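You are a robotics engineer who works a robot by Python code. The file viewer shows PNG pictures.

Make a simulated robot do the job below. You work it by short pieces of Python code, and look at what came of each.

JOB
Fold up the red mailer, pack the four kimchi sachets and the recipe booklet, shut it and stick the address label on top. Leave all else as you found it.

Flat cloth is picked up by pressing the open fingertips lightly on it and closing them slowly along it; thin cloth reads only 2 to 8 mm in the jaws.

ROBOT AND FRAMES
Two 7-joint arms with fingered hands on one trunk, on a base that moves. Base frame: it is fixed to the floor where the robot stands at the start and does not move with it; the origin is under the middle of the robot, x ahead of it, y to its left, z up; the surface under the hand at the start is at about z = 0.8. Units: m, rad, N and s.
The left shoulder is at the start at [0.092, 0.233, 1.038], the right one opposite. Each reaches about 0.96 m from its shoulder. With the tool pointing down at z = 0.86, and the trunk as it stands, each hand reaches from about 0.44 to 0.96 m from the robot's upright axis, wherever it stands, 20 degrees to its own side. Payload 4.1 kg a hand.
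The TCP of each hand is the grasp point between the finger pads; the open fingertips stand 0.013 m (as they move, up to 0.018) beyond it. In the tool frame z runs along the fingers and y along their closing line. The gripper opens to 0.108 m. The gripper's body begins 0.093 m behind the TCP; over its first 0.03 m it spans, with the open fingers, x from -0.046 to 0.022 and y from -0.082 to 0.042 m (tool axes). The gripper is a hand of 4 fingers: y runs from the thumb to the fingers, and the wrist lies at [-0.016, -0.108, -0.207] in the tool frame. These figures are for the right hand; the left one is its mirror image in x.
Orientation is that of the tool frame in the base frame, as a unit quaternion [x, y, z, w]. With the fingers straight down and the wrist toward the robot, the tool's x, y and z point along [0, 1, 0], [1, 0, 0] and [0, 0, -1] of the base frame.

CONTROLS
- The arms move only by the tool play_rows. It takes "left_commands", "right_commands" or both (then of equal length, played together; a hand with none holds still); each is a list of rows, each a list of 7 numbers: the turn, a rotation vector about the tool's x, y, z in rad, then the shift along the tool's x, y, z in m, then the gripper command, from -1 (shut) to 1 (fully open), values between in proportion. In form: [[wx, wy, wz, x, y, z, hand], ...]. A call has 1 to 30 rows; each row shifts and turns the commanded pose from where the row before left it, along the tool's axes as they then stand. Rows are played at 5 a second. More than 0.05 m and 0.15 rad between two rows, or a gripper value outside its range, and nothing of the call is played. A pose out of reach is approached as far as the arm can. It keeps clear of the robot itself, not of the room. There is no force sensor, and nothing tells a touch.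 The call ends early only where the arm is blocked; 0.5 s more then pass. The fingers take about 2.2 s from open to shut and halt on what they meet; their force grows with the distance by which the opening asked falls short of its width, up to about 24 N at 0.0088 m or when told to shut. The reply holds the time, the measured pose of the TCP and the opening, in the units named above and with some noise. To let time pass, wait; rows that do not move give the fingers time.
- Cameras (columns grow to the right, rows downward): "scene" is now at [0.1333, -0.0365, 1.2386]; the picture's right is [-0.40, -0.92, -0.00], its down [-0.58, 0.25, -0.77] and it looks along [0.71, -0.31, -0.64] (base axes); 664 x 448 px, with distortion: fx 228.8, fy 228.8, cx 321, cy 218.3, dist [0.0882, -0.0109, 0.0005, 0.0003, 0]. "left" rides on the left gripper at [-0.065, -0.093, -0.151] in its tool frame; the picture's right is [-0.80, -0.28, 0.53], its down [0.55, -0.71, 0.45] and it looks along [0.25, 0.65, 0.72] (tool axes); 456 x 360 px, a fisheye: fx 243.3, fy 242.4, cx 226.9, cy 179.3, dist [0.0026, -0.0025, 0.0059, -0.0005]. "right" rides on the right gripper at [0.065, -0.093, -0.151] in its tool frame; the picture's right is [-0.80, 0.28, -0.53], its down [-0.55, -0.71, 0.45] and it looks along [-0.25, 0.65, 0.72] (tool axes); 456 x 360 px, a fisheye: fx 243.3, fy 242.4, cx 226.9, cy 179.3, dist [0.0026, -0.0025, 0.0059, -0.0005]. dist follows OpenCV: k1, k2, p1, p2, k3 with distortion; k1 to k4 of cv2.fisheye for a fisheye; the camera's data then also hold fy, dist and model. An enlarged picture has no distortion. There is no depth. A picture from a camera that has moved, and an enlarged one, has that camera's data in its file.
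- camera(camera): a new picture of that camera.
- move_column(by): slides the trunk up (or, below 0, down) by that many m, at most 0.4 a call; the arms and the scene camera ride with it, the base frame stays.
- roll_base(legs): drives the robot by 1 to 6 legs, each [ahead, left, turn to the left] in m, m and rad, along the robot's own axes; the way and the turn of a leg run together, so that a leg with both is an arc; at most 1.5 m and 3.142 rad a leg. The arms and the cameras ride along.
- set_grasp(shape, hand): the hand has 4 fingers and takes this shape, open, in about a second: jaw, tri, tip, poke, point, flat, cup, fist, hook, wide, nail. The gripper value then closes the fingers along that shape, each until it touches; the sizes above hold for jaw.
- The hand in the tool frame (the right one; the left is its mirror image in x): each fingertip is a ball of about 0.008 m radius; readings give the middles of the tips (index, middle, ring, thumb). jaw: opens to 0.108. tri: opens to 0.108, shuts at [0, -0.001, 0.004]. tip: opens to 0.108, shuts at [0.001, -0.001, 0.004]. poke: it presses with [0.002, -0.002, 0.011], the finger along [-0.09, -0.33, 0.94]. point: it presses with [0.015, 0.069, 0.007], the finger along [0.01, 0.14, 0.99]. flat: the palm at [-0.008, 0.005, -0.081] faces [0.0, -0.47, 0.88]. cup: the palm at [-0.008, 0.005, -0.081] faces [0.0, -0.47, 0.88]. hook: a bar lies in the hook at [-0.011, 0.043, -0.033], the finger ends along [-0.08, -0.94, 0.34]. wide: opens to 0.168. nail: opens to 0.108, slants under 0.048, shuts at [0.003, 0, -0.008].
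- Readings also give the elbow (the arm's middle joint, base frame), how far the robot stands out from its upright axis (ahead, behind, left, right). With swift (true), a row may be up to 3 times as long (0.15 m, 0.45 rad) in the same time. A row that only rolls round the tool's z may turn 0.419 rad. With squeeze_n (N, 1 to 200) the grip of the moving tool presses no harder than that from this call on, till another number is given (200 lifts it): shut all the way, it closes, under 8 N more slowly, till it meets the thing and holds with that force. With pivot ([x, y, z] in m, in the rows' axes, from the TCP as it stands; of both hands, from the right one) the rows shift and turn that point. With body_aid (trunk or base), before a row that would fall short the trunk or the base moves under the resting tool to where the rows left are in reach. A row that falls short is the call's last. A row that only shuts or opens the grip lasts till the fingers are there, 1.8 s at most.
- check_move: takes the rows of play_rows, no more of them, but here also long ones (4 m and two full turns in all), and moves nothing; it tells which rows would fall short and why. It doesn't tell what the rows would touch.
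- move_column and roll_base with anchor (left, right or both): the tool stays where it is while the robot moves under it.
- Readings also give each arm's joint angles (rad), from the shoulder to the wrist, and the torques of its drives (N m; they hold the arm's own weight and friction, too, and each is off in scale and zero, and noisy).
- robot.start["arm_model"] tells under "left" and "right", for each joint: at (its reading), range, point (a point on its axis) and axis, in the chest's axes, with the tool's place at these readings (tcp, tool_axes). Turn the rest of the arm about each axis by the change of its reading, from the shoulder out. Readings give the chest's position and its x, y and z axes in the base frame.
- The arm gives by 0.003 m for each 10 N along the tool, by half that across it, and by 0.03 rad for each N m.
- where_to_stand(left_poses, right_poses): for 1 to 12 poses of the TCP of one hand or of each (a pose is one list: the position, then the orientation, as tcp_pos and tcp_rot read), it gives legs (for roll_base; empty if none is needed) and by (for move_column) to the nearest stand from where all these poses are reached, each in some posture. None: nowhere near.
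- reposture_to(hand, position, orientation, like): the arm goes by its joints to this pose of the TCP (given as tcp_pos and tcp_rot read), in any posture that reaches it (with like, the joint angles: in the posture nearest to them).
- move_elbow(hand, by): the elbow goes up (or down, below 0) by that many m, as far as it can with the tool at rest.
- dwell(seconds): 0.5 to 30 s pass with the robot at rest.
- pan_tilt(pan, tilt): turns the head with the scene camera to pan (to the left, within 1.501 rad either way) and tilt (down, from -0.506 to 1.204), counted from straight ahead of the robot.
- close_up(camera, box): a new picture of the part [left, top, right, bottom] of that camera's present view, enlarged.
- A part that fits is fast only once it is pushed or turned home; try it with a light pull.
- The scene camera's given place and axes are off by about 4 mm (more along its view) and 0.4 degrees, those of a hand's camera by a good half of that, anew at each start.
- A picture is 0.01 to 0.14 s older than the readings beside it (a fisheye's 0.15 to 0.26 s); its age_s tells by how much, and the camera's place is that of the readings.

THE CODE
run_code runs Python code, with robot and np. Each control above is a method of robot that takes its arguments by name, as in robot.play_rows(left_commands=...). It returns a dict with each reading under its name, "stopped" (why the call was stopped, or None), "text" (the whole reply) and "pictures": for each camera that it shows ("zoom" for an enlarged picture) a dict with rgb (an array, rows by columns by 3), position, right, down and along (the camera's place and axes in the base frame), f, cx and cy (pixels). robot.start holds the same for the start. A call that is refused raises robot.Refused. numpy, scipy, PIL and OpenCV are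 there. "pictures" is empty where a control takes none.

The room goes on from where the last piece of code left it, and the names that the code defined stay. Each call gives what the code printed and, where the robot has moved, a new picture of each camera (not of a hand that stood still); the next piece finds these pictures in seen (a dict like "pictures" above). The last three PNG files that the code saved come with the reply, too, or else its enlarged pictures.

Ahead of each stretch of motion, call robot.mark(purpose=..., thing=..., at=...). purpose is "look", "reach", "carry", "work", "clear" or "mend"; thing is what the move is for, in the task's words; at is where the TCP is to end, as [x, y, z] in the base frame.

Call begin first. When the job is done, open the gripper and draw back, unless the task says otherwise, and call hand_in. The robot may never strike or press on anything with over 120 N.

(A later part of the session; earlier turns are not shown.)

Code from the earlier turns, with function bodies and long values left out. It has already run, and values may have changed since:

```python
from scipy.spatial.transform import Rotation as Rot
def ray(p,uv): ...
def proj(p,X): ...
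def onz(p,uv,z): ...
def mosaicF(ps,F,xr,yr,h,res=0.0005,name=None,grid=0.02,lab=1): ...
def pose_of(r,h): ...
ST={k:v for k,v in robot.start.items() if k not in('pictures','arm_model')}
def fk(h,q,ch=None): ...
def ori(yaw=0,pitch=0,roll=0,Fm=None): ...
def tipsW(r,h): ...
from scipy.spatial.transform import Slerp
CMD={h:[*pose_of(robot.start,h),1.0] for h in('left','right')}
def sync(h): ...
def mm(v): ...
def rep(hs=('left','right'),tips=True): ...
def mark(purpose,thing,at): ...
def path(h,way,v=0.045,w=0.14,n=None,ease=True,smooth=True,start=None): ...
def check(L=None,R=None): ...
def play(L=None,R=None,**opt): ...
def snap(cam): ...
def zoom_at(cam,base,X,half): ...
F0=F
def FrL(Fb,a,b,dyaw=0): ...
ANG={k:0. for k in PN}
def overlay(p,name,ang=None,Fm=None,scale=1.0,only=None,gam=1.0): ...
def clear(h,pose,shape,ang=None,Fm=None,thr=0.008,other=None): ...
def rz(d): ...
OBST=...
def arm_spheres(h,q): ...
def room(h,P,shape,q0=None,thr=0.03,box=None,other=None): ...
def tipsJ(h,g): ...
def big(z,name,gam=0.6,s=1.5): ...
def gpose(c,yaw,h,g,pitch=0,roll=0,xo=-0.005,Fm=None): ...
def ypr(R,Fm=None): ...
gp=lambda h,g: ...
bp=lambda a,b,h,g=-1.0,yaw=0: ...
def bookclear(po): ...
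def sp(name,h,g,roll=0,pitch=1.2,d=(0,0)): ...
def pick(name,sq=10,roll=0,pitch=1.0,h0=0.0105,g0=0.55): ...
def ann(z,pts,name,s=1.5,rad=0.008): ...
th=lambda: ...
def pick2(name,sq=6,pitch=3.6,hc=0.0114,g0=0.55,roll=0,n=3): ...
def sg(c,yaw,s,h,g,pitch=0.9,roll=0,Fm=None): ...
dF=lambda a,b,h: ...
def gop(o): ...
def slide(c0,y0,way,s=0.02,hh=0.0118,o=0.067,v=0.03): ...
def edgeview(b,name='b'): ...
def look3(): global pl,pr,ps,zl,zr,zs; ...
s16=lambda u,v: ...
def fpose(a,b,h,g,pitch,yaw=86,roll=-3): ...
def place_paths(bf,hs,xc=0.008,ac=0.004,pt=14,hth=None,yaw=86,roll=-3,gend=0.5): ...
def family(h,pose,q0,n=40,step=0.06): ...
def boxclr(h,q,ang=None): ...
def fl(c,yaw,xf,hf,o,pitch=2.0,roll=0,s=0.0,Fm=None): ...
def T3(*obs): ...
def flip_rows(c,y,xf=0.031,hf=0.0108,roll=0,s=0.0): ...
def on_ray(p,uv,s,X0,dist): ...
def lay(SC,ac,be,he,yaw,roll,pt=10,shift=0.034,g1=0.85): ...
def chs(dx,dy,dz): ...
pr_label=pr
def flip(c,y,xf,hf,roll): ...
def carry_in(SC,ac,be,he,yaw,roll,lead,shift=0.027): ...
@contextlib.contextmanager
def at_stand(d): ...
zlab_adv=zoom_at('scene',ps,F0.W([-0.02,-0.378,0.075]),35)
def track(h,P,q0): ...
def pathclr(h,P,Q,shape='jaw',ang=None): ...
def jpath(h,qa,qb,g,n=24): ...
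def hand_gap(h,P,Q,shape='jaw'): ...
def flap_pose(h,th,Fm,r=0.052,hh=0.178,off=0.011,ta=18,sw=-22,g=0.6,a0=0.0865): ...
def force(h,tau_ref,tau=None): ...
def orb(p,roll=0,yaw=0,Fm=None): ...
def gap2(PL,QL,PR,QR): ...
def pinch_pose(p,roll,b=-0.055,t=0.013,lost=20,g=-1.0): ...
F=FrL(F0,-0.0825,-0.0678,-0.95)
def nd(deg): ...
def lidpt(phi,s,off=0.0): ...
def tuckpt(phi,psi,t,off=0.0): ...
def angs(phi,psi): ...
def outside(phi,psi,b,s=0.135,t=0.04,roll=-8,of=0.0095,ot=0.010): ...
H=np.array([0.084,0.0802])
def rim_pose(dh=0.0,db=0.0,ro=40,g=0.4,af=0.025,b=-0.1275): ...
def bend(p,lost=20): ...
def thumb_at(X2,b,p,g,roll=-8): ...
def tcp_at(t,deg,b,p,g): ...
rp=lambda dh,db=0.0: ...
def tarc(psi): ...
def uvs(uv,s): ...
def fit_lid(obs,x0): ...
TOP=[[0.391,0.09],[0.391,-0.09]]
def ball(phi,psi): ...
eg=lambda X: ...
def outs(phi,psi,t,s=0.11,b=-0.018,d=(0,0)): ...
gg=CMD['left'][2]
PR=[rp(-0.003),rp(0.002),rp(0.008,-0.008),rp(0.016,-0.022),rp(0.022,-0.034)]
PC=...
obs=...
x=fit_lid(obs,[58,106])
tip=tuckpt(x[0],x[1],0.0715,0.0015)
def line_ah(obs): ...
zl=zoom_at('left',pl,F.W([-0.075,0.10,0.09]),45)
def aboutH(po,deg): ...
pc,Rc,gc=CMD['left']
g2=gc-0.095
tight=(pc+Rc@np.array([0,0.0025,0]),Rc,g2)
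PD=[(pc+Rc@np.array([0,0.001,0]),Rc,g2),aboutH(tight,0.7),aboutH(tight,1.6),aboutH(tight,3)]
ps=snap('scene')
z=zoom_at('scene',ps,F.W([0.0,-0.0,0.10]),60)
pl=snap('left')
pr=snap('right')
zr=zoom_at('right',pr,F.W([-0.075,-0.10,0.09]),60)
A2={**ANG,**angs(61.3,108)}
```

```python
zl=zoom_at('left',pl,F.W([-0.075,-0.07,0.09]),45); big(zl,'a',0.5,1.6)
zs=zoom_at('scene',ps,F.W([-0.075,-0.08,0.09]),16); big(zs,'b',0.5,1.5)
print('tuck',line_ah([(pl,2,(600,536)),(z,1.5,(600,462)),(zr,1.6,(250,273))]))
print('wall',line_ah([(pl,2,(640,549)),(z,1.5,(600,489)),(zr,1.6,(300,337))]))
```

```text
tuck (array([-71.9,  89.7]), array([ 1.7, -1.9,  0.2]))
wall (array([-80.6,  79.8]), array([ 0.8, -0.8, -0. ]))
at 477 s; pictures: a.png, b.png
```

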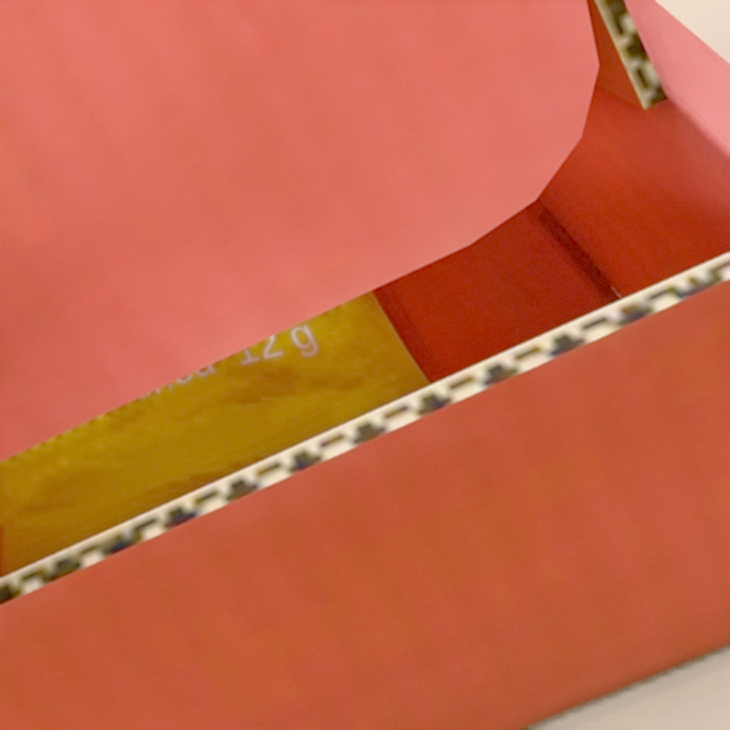

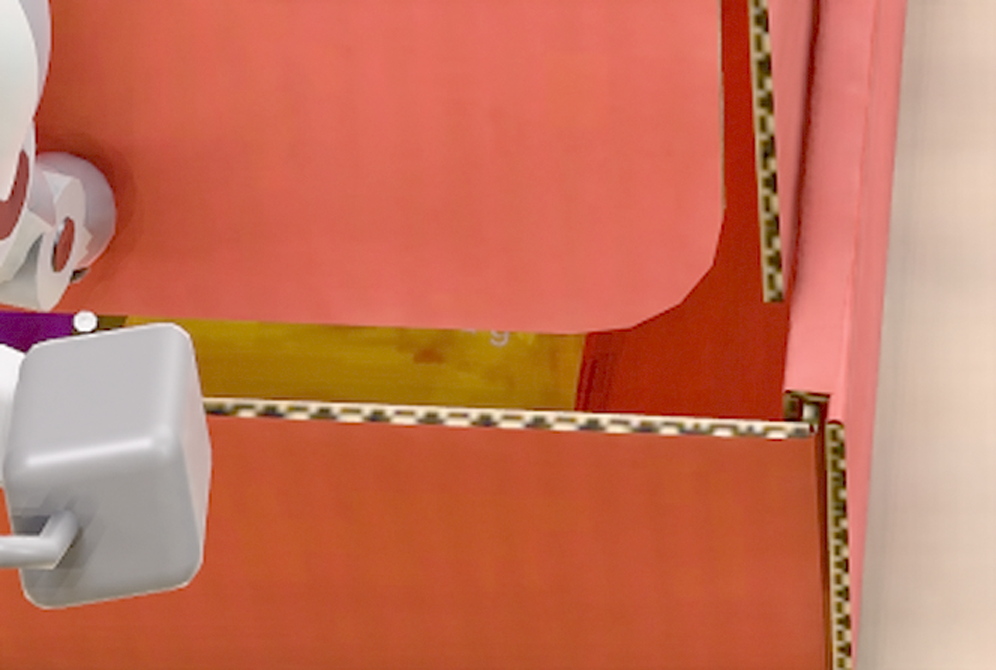

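```python
H=np.array([0.086,0.0802])
cur=tuple(CMD['left']); PD=[aboutH(cur,k) for k in (2,4.3,6.2,7.3)]
play(L=PD); print(ST['left_opening'],mm(F.L(tipsW(ST,'left'))).tolist(),mm((pose_of(ST,'left')[0]-CMD['left'][0])@F.R),ypr(CMD['left'][1],F))
ps=snap('scene'); pl=snap('left'); pr=snap('right')
zr=zoom_at('right',pr,F.W([-0.075,-0.10,0.09]),60); big(zr,'a',0.7,1.6)
big(pl,'b',0.6,2)
```

```text
0.0547 [[-15.0, -30.0, 128.3], [-12.5, -12.2, 128.0], [-12.8, 6.7, 129.3], [-77.1, -17.2, 94.8]] [-0.1  2.   2.9] [-4. 29. -7.]
at 479 s; pictures: scene, left, a.png, b.png
```

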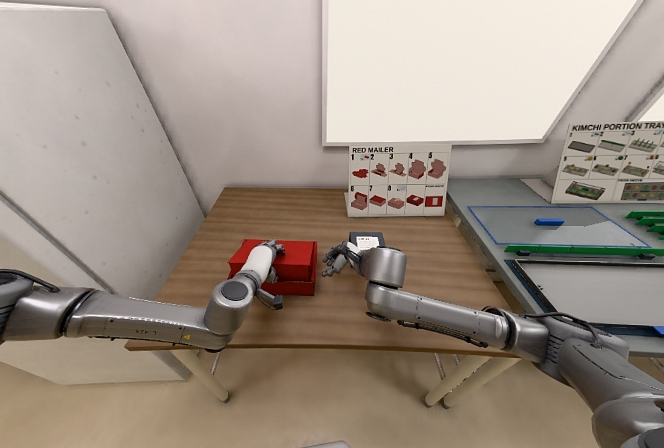

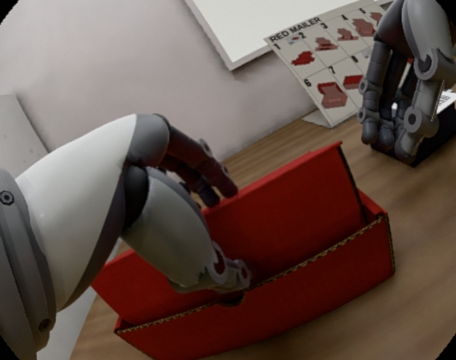

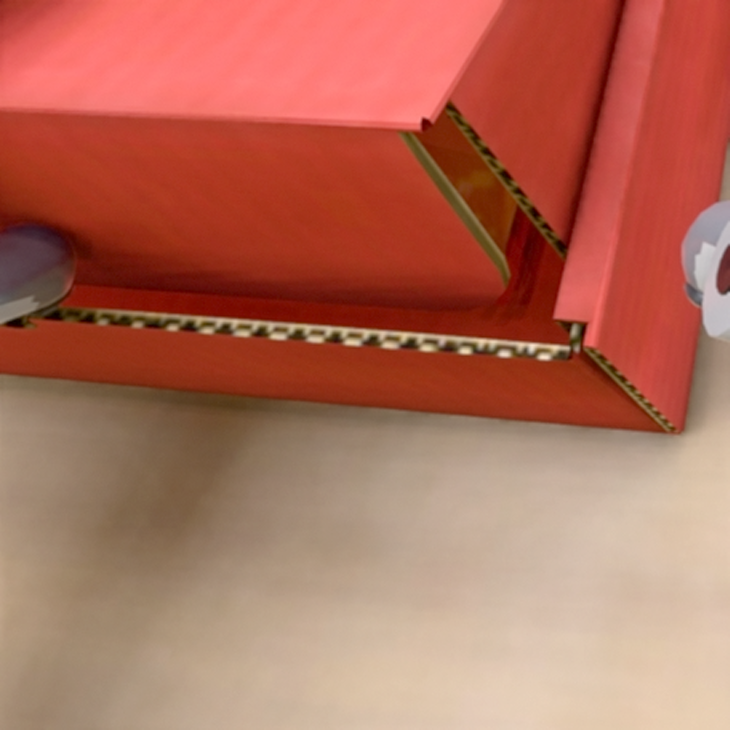

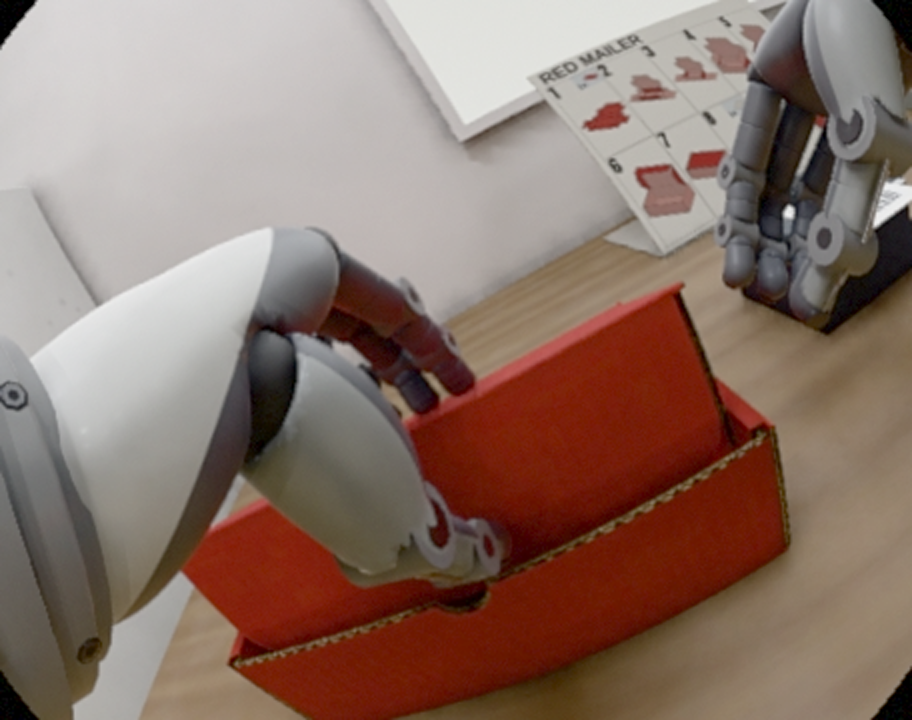

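```python
F=FrL(F,0.0025,0,0); H=np.array([0.084,0.0802])
def lidpress(phi,s,p,g,b=-0.0225,dh=-0.002,roll=-8):
    X=lidpt(phi,s,0.0095); R=orb(p,roll); return (F.W([X[0],b,X[1]+dh])-R@tipsJ('left',g)[:2].mean(0),R,g)
print(mm(F.L(CMD['left'][0]+CMD['left'][1]@tipsJ('left',CMD['left'][2])[:2].mean(0))),mm(lidpt(69.2,0.110,0.0095)))
kk=np.array([(69.2,0.110,29,-0.03),(70.3,0.108,22,0.12),(72,0.1065,15,0.26),(75,0.105,9,0.38),(79,0.104,4,0.45),(83,0.103,1,0.45),(86.5,0.1025,0,0.45),(89,0.102,0,0.45),(90.5,0.102,0,0.45)])
PE=[lidpress(*k) for k in kk[1:]]
for k,x in zip(kk[1:],PE): print(k[0],mm(F.L(x[0]+x[1]@tipsJ('left',x[2])[3])),clear('left',(x[0]+[0,0,0.002],x[1],x[2]),'jaw',ang=angs(k[0],np.interp(k[0],[69,80,90],[99,93,89])),thr=0.006))
Q,em,m,dq=track('left',PE,ST['left_joint angles']); print(em,m,dq,Q[-1].round(2)); r=check(L=PE)
tauL=np.array(ST['left_joint torques'])
if 'every row' in r['text']:
    mark('work','mailer lid',PE[-1][0]); play(L=PE); rep(('left',))
ps=snap('scene'); pl=snap('left'); pr=snap('right')
big(zoom_at('scene',ps,F.W([0.0,-0.0,0.08]),50),'a',0.7,1.5); big(pl,'b',0.7,2); big(pr,'c',0.7,2)
```

```text
[-18.3 -22.3 124.7] [-15.5 128.1]
70.3 [-85.4 -19.3  96.1] ['midtip-lid -1', 'thumbtip-tuck 1']
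72.0 [-95.3 -18.8  99.6] ['midtip-lid -1']
75.0 [-103.8  -18.3  101.6] ['midtip-lid -1']
79.0 [-109.6  -18.   102. ] ['midtip-lid -1']
83.0 [-110.6  -18.    99.7] ['midtip-lid -1']
86.5 [-111.2  -18.    95. ] ['midtip-lid -1']
89.0 [-111.3  -18.    90.6] ['midtip-lid -1']
90.5 [-111.6  -18.    87.9] ['midtip-lid -1']
7.246660941208168e-05 0.33306272397313874 0.18454587653529136 [ 1.23  0.87 -1.77  2.14  0.35 -1.05  1.88]
check: every row is in reach
left fingertips at the last pose, as now bent (base frame): [[0.561, -0.149, 0.888], [0.566, -0.132, 0.887], [0.569, -0.114, 0.887], [0.494, -0.126, 0.889]]
left tcp [-63.6 -20.4  92.3] meas-cmd [1.3 2.1 1.5] rot err [-0.004 -0.001  0.   ] open 0.0834 jaw
   tips tool [[-9.4, 46.9, 5.5], [9.4, 50.3, 4.5], [28.0, 47.6, 1.0], [5.0, -47.2, 3.5]] 
   tips F [[-16.6, -30.4, 88.4], [-13.2, -11.7, 86.7], [-16.0, 7.3, 87.6], [-110.7, -15.9, 87.9]]
   q [ 1.22  0.88 -1.76  2.15  0.34 -1.06  1.89] tau [17.1, 3.95, 6.27, 3.41, -0.96, -0.28, 0.17] elbow [-0.28  0.33  0.41]
t 480.9
at 481 s; pictures: scene, left, a.png, b.png, c.png
```

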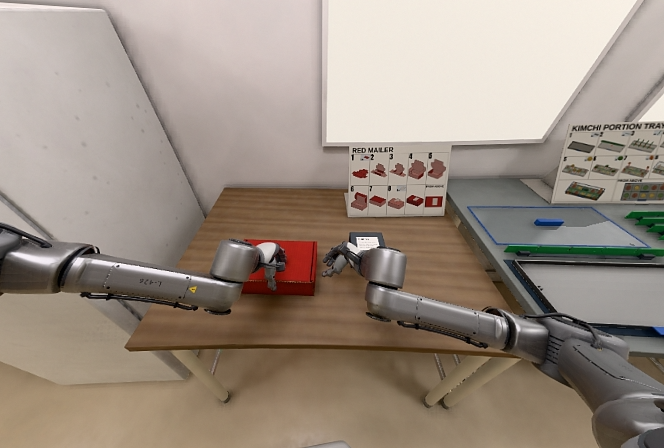

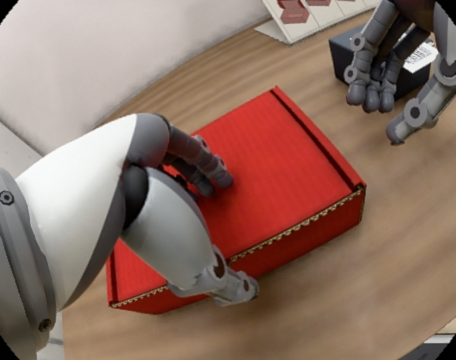

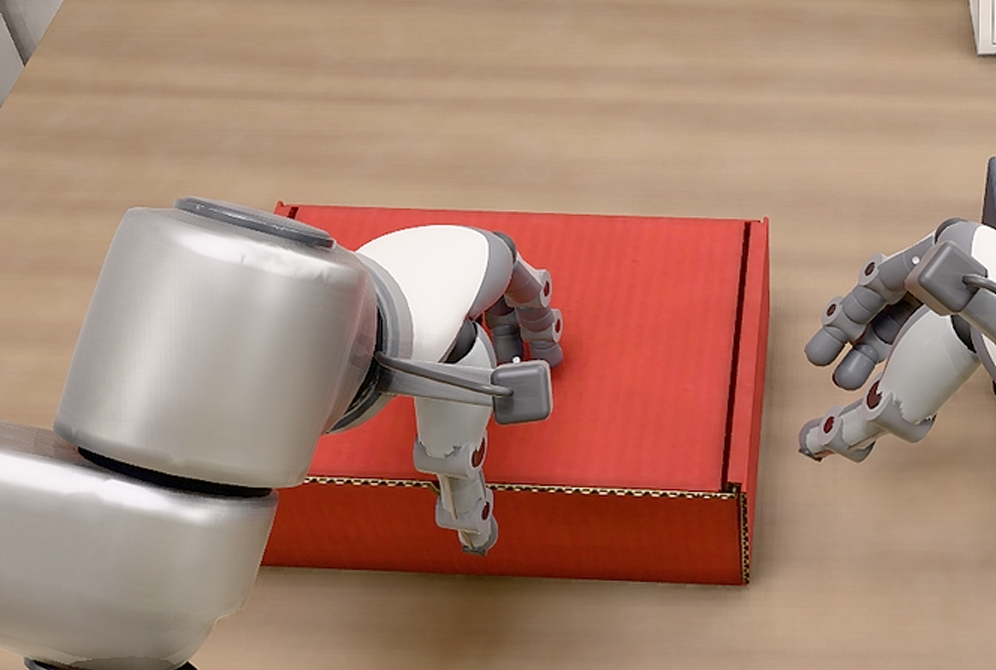

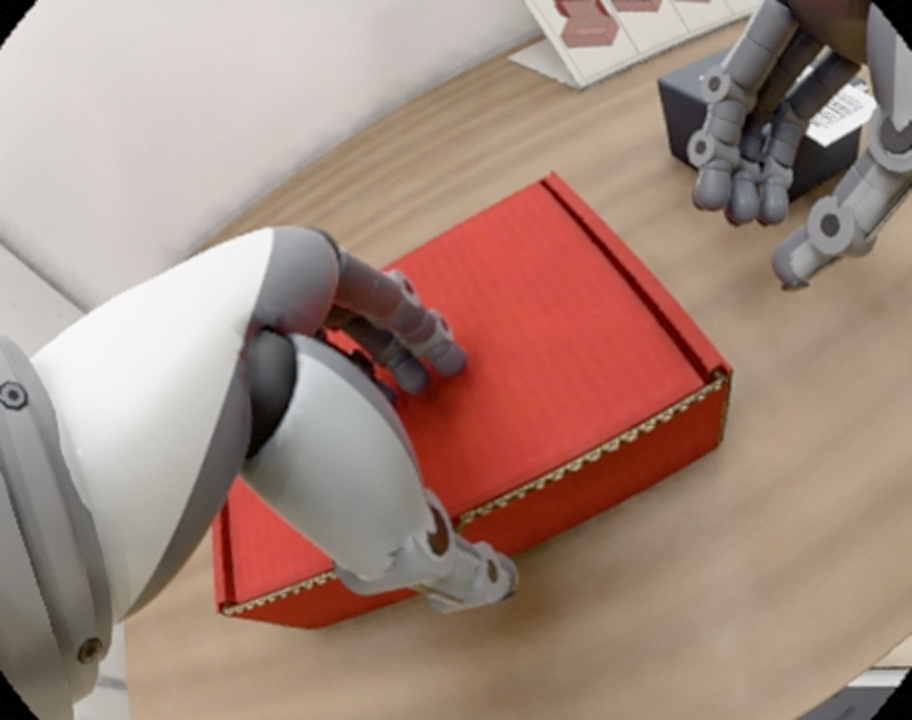

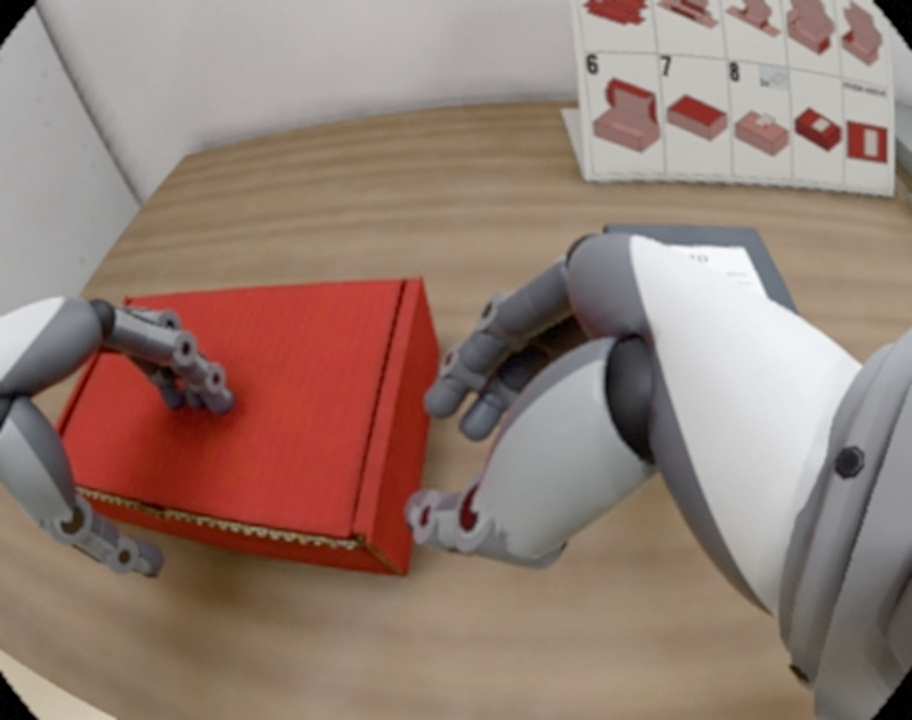

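```python
zc=zoom_at('scene',ps,F0.W([0.27,-0.66,0.07]),20); big(zc,'a',1.0,1.5)
mosaicF([pr_label],F0,(-0.11,0.08),(-0.46,-0.29),0.0755,0.00022,'b',0.01)
mosaicF([zlab_adv],F0,(-0.11,0.08),(-0.46,-0.29),0.0755,0.00022,'c',0.01)
```

```text
at 481 s; pictures: a.png, b.png, c.png
```

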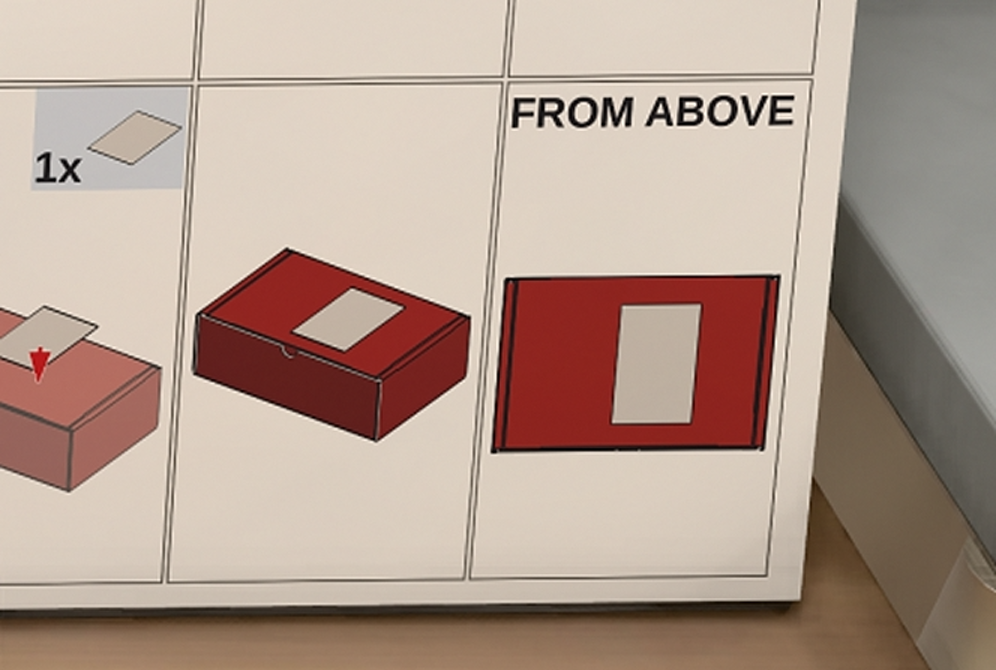

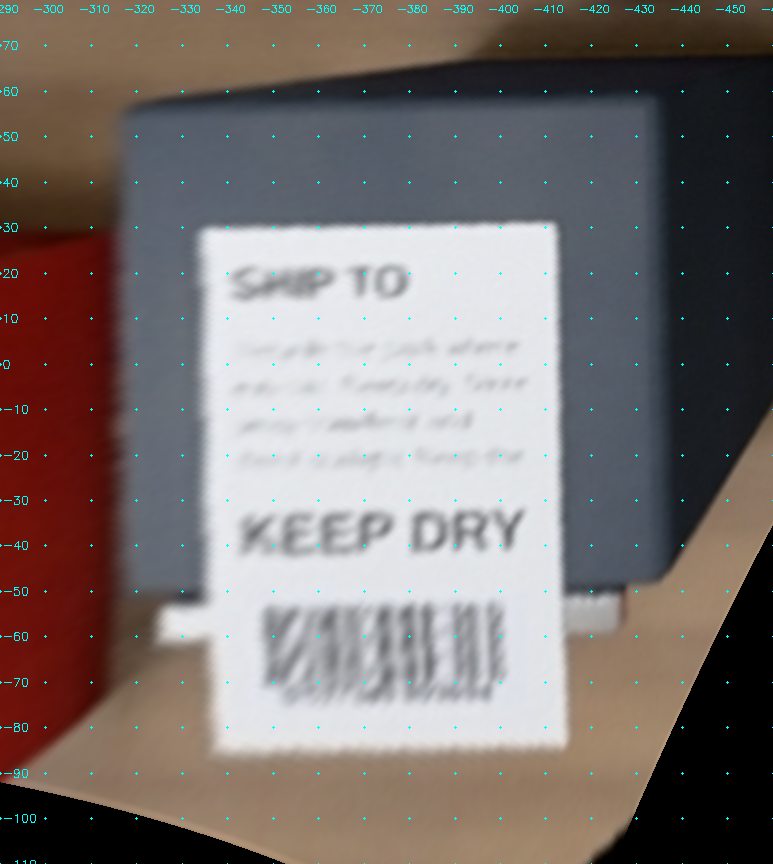

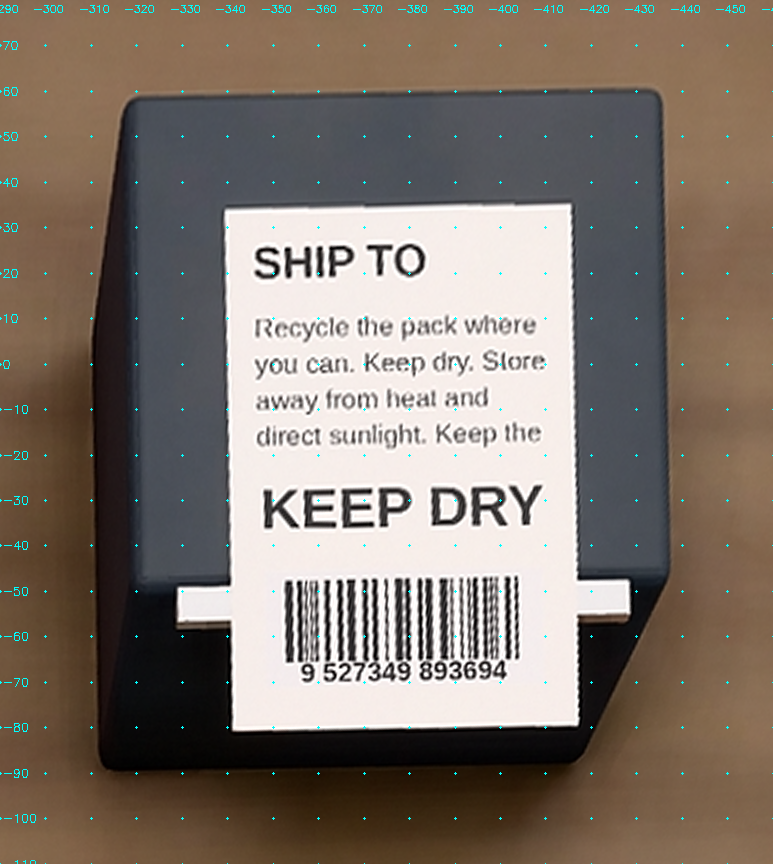

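```python
ANG.update(angs(91.5,88)); ANG['dustL']=ANG['dustR']=89
qR=np.array(ST['right_joint angles'])
def tclr(h,q):
    C,r,tag=arm_spheres(h,q); X=F0.L(C); lo,hi=OBST['table']; d=np.linalg.norm(np.maximum(0,np.maximum(np.array(lo)-X,X-np.array(hi))),axis=1)-r; i=d.argmin(); return round(float(d[i]),3),tag[i]
for nm,X,Fm in (('pick',[-0.071,-0.377,0.077],F0),('place',[-0.047,-0.021,0.103],F)):
  for p,yw in ((50,0),(60,0),(68,0),(60,25)):
    R=ori(yw,p,0,Fm); po=(Fm.W(X)-R@np.array([0,0,0.0035]),R,-1)
    P=path('right',[po]); Q,em,m,dq=track('right',P,qR); print(nm,p,yw,'track %.3f %.2f'%(em,m),Q[-1].round(1),tclr('right',Q[-1]))
    print('     ',[(round(float(F.L(fk('right',qq)[2][3])[2]),2),qq[[4,5,6]].round(1).tolist(),tclr('right',qq)) for qq in family('right',po,Q[-1],step=0.15)[::3]][:6])
```

```text
pick 50 0 track 0.000 0.29 [ 0.4  0.8 -1.2  1.9 -1.  -1.3  1.9] (0.017, 'drum')
      [(0.4, [-0.3, -1.9, 2.8], (0.053, 'drum')), (0.37, [-0.5, -1.8, 2.5], (0.041, 'drum')), (0.33, [-0.7, -1.7, 2.3], (0.031, 'drum')), (0.28, [-0.8, -1.6, 2.2], (0.024, 'drum')), (0.24, [-0.9, -1.4, 2.0], (0.019, 'drum')), (0.19, [-1.0, -1.2, 1.9], (0.016, 'drum'))]
pick 60 0 track 0.000 0.29 [ 0.3  0.8 -1.2  1.7 -1.2 -1.3  2.1] (-0.02, 'drum')
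      [(0.34, [-0.6, -2.0, 2.6], (0.003, 'drum')), (0.31, [-0.8, -1.8, 2.4], (-0.006, 'drum')), (0.27, [-0.9, -1.7, 2.3], (-0.013, 'drum')), (0.23, [-1.1, -1.5, 2.2], (-0.017, 'drum')), (0.19, [-1.2, -1.3, 2.1], (-0.02, 'drum')), (0.15, [-1.3, -1.1, 2.0], (-0.023, 'drum'))]
pick 68 0 track 0.000 0.29 [ 0.3  0.8 -1.2  1.6 -1.4 -1.3  2.2] (-0.048, 'drum')
      [(0.3, [-0.8, -2.0, 2.5], (-0.034, 'drum')), (0.27, [-1.0, -1.8, 2.4], (-0.041, 'drum')), (0.23, [-1.2, -1.6, 2.3], (-0.045, 'drum')), (0.19, [-1.3, -1.4, 2.2], (-0.048, 'drum')), (0.16, [-1.5, -1.2, 2.1], (-0.049, 'drum')), (0.12, [-1.7, -1.0, 2.1], (-0.049, 'drum'))]
pick 60 25 track 0.000 0.30 [ 0.1  0.9 -0.8  1.7 -1.8 -0.6  2.6] (0.002, 'drum')
      [(0.39, [-1.0, -1.7, 2.8], (0.016, 'drum')), (0.37, [-1.1, -1.5, 2.7], (0.01, 'drum')), (0.34, [-1.3, -1.3, 2.6], (0.005, 'drum')), (0.3, [-1.4, -1.1, 2.6], (0.002, 'drum')), (0.27, [-1.5, -1.0, 2.6], (0.001, 'drum')), (0.23, [-1.7, -0.8, 2.6], (0.001, 'drum'))]
place 50 0 track 0.000 0.22 [ 0.8  0.2 -1.5  1.6 -0.7 -1.8  1.8] (0.055, 'drum')
      [(0.25, [-0.4, -2.0, 2.1], (0.061, 'drum')), (0.21, [-0.6, -1.9, 1.9], (0.057, 'drum')), (0.16, [-0.8, -1.7, 1.7], (0.055, 'drum')), (0.12, [-1.0, -1.5, 1.6], (0.054, 'drum')), (0.1, [-1.2, -1.3, 1.5], (0.054, 'drum')), (0.09, [-1.5, -1.1, 1.4], (0.054, 'drum'))]
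place 60 0 track 0.000 0.24 [ 0.7  0.2 -1.6  1.4 -0.9 -1.8  1.8] (0.02, 'drum')
      [(0.23, [-0.6, -2.0, 2.0], (0.024, 'drum')), (0.18, [-0.9, -1.8, 1.9], (0.021, 'drum')), (0.14, [-1.1, -1.6, 1.8], (0.019, 'drum')), (0.11, [-1.3, -1.4, 1.7], (0.018, 'drum')), (0.09, [-1.6, -1.2, 1.7], (0.018, 'drum')), (0.09, [-1.8, -1.0, 1.7], (0.018, 'drum'))]
place 68 0 track 0.000 0.25 [ 0.7  0.1 -1.6  1.3 -1.1 -1.8  1.9] (-0.006, 'drum')
      [(0.21, [-0.8, -2.0, 2.0], (-0.003, 'drum')), (0.17, [-1.0, -1.8, 1.9], (-0.005, 'drum')), (0.14, [-1.3, -1.6, 1.8], (-0.007, 'drum')), (0.11, [-1.5, -1.4, 1.8], (-0.007, 'drum')), (0.09, [-1.8, -1.2, 1.8], (-0.007, 'drum')), (0.09, [-2.0, -1.0, 1.9], (-0.006, 'drum'))]
place 60 25 track 0.000 0.30 [ 0.6  0.4 -1.4  1.6 -1.2 -1.2  1.9] (0.003, 'drum')
      [(0.4, [-0.2, -2.0, 2.8], (0.039, 'drum')), (0.37, [-0.4, -1.9, 2.6], (0.028, 'drum')), (0.32, [-0.6, -1.8, 2.4], (0.017, 'drum')), (0.27, [-0.8, -1.6, 2.2], (0.01, 'drum')), (0.21, [-1.0, -1.4, 2.0], (0.006, 'drum')), (0.16, [-1.2, -1.2, 1.9], (0.003, 'drum'))]
at 481 s; pictures: none, as the robot has not moved
```

```python
LC=np.array([-0.025,-0.377]); LY=0.8; LH=0.077
def labpose(back,g,up_=0.0,p=49,s=-0.042):
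    R=ori(LY,p,0,F0); X=F0.W([LC[0]+s,LC[1]+s*np.radians(LY)+0.003,LH+up_]); return (X-R@np.array([0,-0.001,0.0035+back]),R,g)
g_=CMD['right'][2]; sync('right'); CMD['right'][2]=g_
pre=labpose(0.04,-0.3,up_=0.004)
mid=(F0.W([-0.135,-0.31,0.125]),Slerp([0,1],Rot.from_matrix([CMD['right'][1],pre[1]]))(0.6).as_matrix(),-0.3)
PR=path('right',[mid,pre],v=0.03); QR,em,m,dq=track('right',PR+[labpose(0,-0.3)],qR); print(len(PR),em,m,dq,QR[-1].round(2),tclr('right',QR[-1]),gap2([tuple(CMD['left'])],[np.array(ST['left_joint angles'])],PR,QR))
room('right',PR,'jaw',thr=0.04)
mark('reach','address label',labpose(0,-0.3)[0]); play(R=PR); rep(('right',)); print(tclr('right',np.array(ST['right_joint angles'])))
pr=snap('right'); pl=snap('left'); ps=snap('scene'); big(pr,'a',0.9,2)
zl=zoom_at('left',pl,F0.W([-0.05,-0.377,0.077]),40); big(zl,'b',0.9,1.6)
zs=zoom_at('scene',ps,F0.W([-0.05,-0.377,0.077]),28); big(zs,'c',0.9,1.5)
```

```text
10 9.538609373287945e-06 0.2416883581862801 0.14633916826928473 [ 0.41  0.86 -1.26  1.86 -0.93 -1.29  1.95] (0.022, 'drum') (0.094, 'cam', 'cam', 2)
right rows 10 ik err 0.0000 q [ 0.39  0.9  -1.26  2.01 -0.92 -1.36  1.87] {'disp': (0.034, 'thumbtip', 9)}
right tcp [ -13.3 -307.8  110.3] meas-cmd [ 0.7 -0.4  0. ] rot err [-0.006 -0.002 -0.005] open 0.0382 jaw
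   tips tool [[8.5, 26.0, 3.9], [-9.9, 26.4, 4.7], [-27.2, 27.2, -0.2], [-2.7, -26.9, 2.7]] 
   tips F [[6.3, -298.6, 127.4], [7.7, -317.0, 127.3], [5.1, -334.4, 131.2], [-28.7, -311.1, 88.1]]
   q [ 0.39  0.9  -1.27  2.02 -0.93 -1.38  1.86] tau [11.98, 8.96, 7.71, 7.47, -0.95, -0.49, -0.04] elbow [-0.31 -0.65  0.23]
t 483.4
(0.053, 'drum')
at 483 s; pictures: scene, right, a.png, b.png, c.png
```

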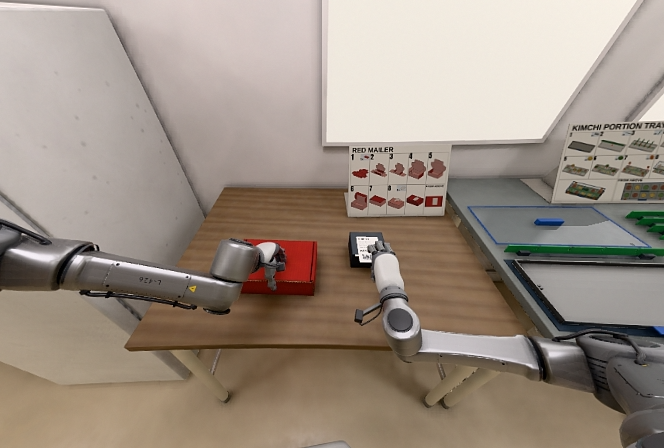

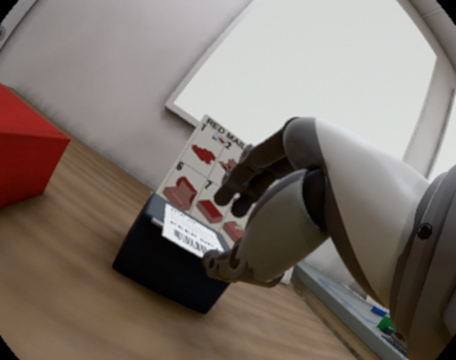

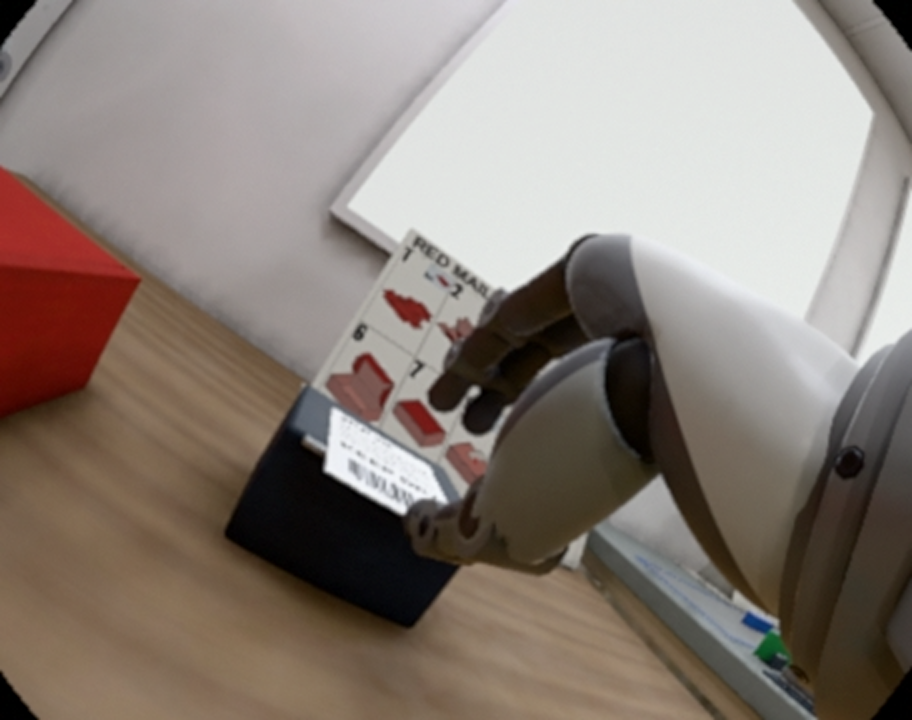

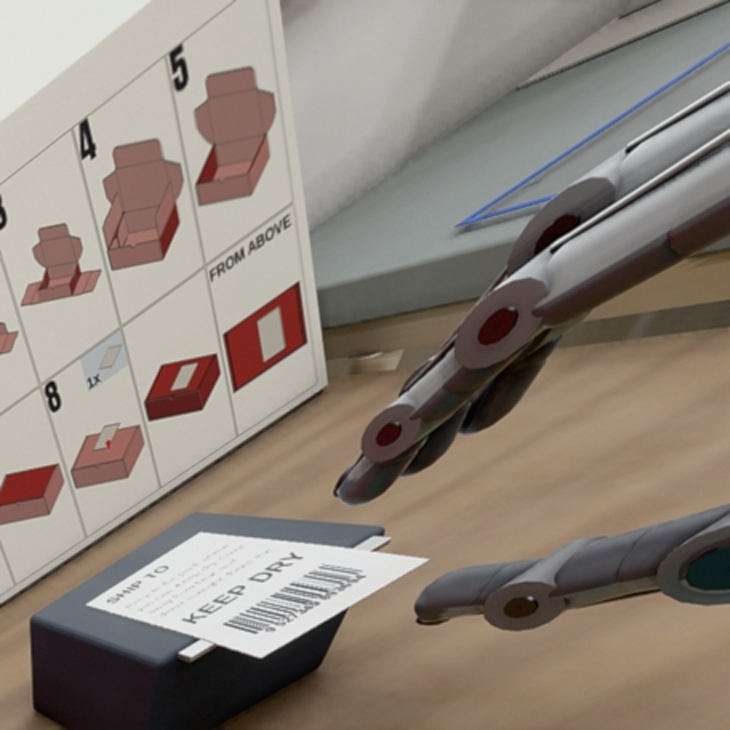

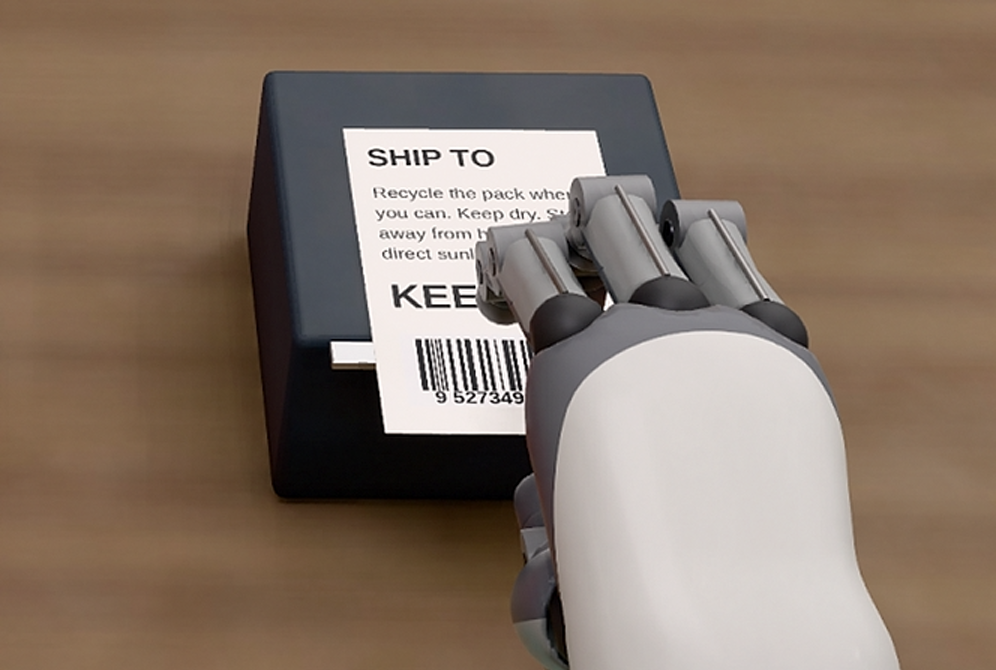

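```python
for nm,a_,b_,c_ in (('near left',(324,471),(260,658),(385,433)),('far left',(332,407),(86,605),(343,128))):
    r=T3((pr,a_,2),(zl,b_,1.6),(zs,c_,1.5)); print(nm,r[1],mm(F0.L(r[0])))
    r=T3((pr,a_,2),(zs,c_,1.5)); print('   right+scene',r[1],mm(F0.L(r[0])))
print('near right',mm(F0.L(onz(zl,uvs((429,559),1.6),0.8005+0.076))),'thumb',mm(F0.L(tipsW(ST,'right')[3])), proj(zl,tipsW(ST,'right')[[0,3]])*1.6)
```

```text
near left [0.0008, 0.0007, 0.0008] [ -81.  -341.2   74.3]
   right+scene [0.0002, 0.0002] [ -78.8 -341.3   72.9]
far left [0.0007, 0.0008, 0.0008] [  32.8 -339.2   75.8]
   right+scene [0.0003, 0.0003] [  34.6 -339.1   75.1]
near right [ -81.3 -416.6   76. ] thumb [-113.9 -378.5   88.1] [[368.5607 482.1494]
 [448.5971 594.8226]]
at 483 s; pictures: none, as the robot has not moved
```

```python
LC=np.array([-0.024,-0.378]); LH=0.075
pc,Rc,gc=CMD['left']
wait=(F.W([0.005,0.125,0.16]),orb(0,-35),-0.3)
PL=[(pc+dF(0,0,0.002),Rc,gc),(pc+dF(0,0,0.007),Rc,gc)]; PL+=path('left',[(pc+dF(0.005,0.015,0.035),Rc,gc),wait],v=0.035,start=PL[-1])
QL,em,m,dq=track('left',PL,ST['left_joint angles']); print(len(PL),em,m,dq,QL[-1].round(2))
PR=path('right',[labpose(0,-0.3)],v=0.009)
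mark('reach','address label',PR[-1][0]); play(L=PL,R=PR); rep(); print(tclr('right',np.array(ST['right_joint angles'])),mm(F0.L(tipsW(ST,'right'))).tolist())
pr=snap('right'); pl=snap('left'); ps=snap('scene')
big(zoom_at('scene',ps,F.W([0.0,-0.0,0.08]),50),'a',0.7,1.5); big(pl,'b',0.8,2); big(pr,'c',0.8,2)
```

```text
9 5.4821462101670875e-05 0.3223277714710826 0.20661699449499205 [ 1.28  1.23 -1.79  1.87  0.7  -0.13  1.67]
left tcp [  7.4 127.2 159.9] meas-cmd [ 2.4  2.2 -0.1] rot err [ 0.004  0.003 -0.005] open 0.0376 jaw
   tips tool [[-9.2, 27.4, 3.8], [10.3, 25.6, 3.6], [27.0, 27.3, 0.9], [2.1, -27.4, 2.8]] 
   tips F [[34.8, 117.5, 161.9], [32.9, 133.6, 150.9], [34.5, 148.9, 143.6], [-20.1, 127.3, 156.6]]
   q [ 1.28  1.24 -1.78  1.88  0.73 -0.13  1.64] tau [17.85, 7.9, 8.97, 1.5, -0.72, 0.65, 0.13] elbow [-0.37  0.4   0.48]
right tcp [  17.9 -306.4   78.4] meas-cmd [0.8 1.1 0.3] rot err [-0.006 -0.003 -0.002] open 0.0382 jaw
   tips tool [[8.5, 26.0, 3.9], [-9.9, 26.4, 4.7], [-27.2, 27.2, -0.2], [-2.7, -26.9, 2.7]] 
   tips F [[37.6, -297.3, 95.5], [39.0, -315.6, 95.4], [36.3, -333.0, 99.3], [2.5, -309.7, 56.2]]
   q [ 0.42  0.86 -1.27  1.86 -0.93 -1.3   1.95] tau [13.34, 8.9, 7.96, 7.35, -0.84, -0.59, -0.03] elbow [-0.3  -0.64  0.22]
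t 486.7
(0.02, 'drum') [[-47.4, -365.7, 95.5], [-46.3, -384.1, 95.4], [-49.2, -401.4, 99.3], [-82.6, -377.5, 56.2]]
at 487 s; pictures: scene, right, left, a.png, b.png, c.png
```

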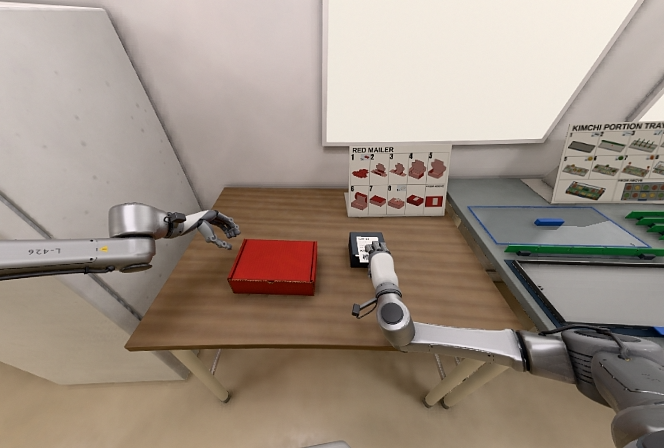

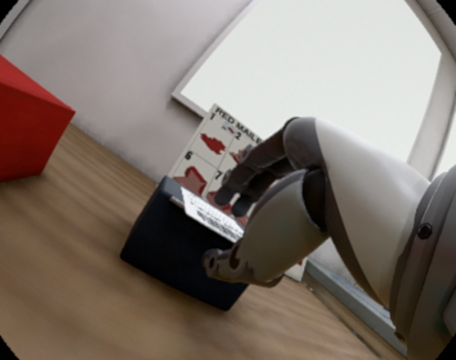

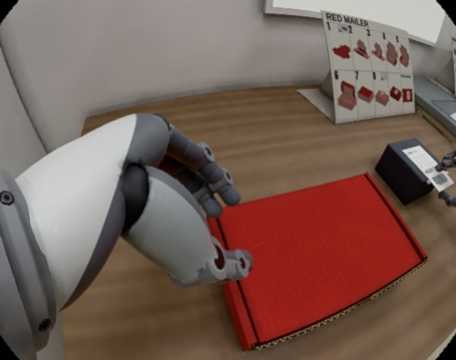

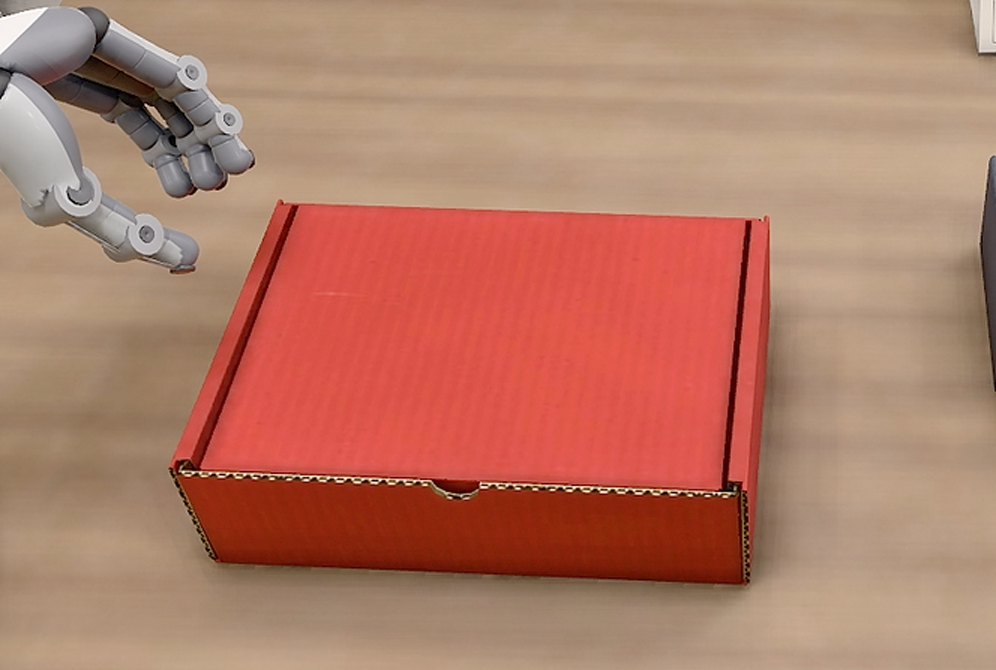

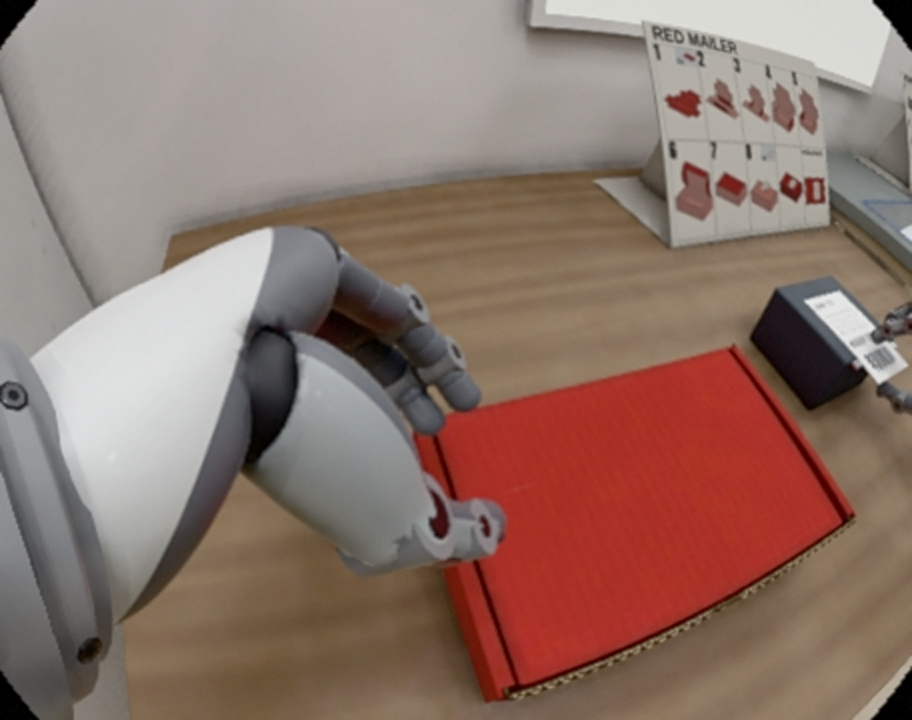

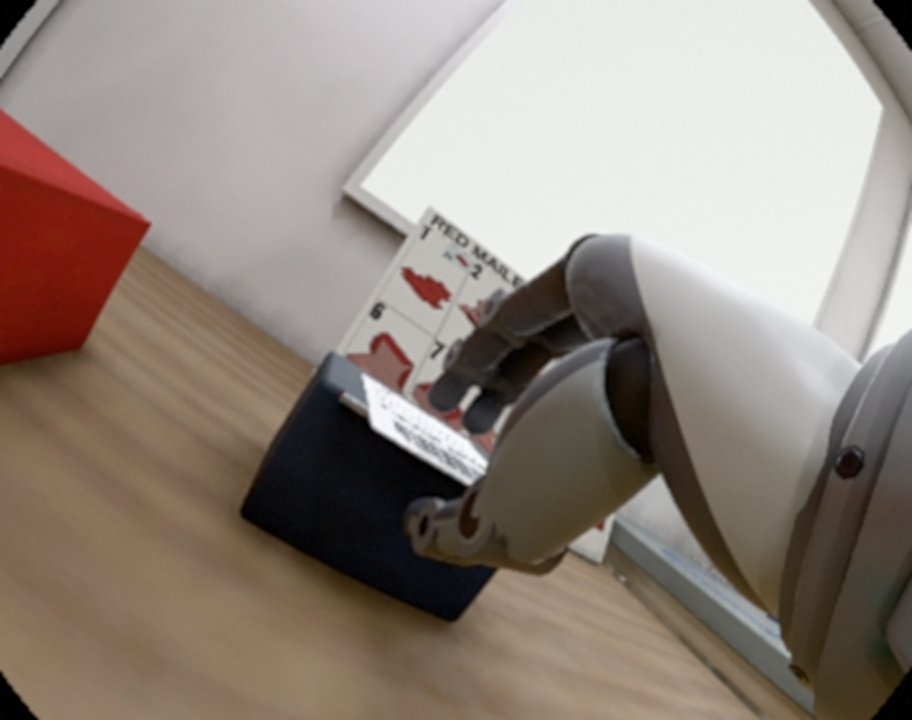

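```python
pr=snap('right'); ps=snap('scene'); pl=snap('left')
Xl=F0.W([-0.05,-0.378,0.075])
z1=zoom_at('right',pr,Xl,110); big(z1,'a',0.7,1.5)
z2=zoom_at('scene',ps,Xl,55); big(z2,'b',0.7,1.5)
big(ps,'c',0.8,1.6)
rep()
```

```text
left tcp [  7.4 127.2 159.9] meas-cmd [ 2.4  2.2 -0.1] rot err [ 0.004  0.003 -0.005] open 0.0376 jaw
   tips tool [[-9.2, 27.4, 3.8], [10.3, 25.6, 3.6], [27.0, 27.3, 0.9], [2.1, -27.4, 2.8]] 
   tips F [[34.8, 117.5, 161.9], [32.9, 133.6, 150.9], [34.5, 148.9, 143.6], [-20.1, 127.3, 156.6]]
   q [ 1.28  1.24 -1.78  1.88  0.73 -0.13  1.64] tau [17.85, 7.9, 8.97, 1.5, -0.72, 0.65, 0.13] elbow [-0.37  0.4   0.48]
right tcp [  17.9 -306.4   78.4] meas-cmd [0.8 1.1 0.3] rot err [-0.006 -0.003 -0.002] open 0.0382 jaw
   tips tool [[8.5, 26.0, 3.9], [-9.9, 26.4, 4.7], [-27.2, 27.2, -0.2], [-2.7, -26.9, 2.7]] 
   tips F [[37.6, -297.3, 95.5], [39.0, -315.6, 95.4], [36.3, -333.0, 99.3], [2.5, -309.7, 56.2]]
   q [ 0.42  0.86 -1.27  1.86 -0.93 -1.3   1.95] tau [13.34, 8.9, 7.96, 7.35, -0.84, -0.59, -0.03] elbow [-0.3  -0.64  0.22]
t 486.7
at 487 s; pictures: a.png, b.png, c.png
```

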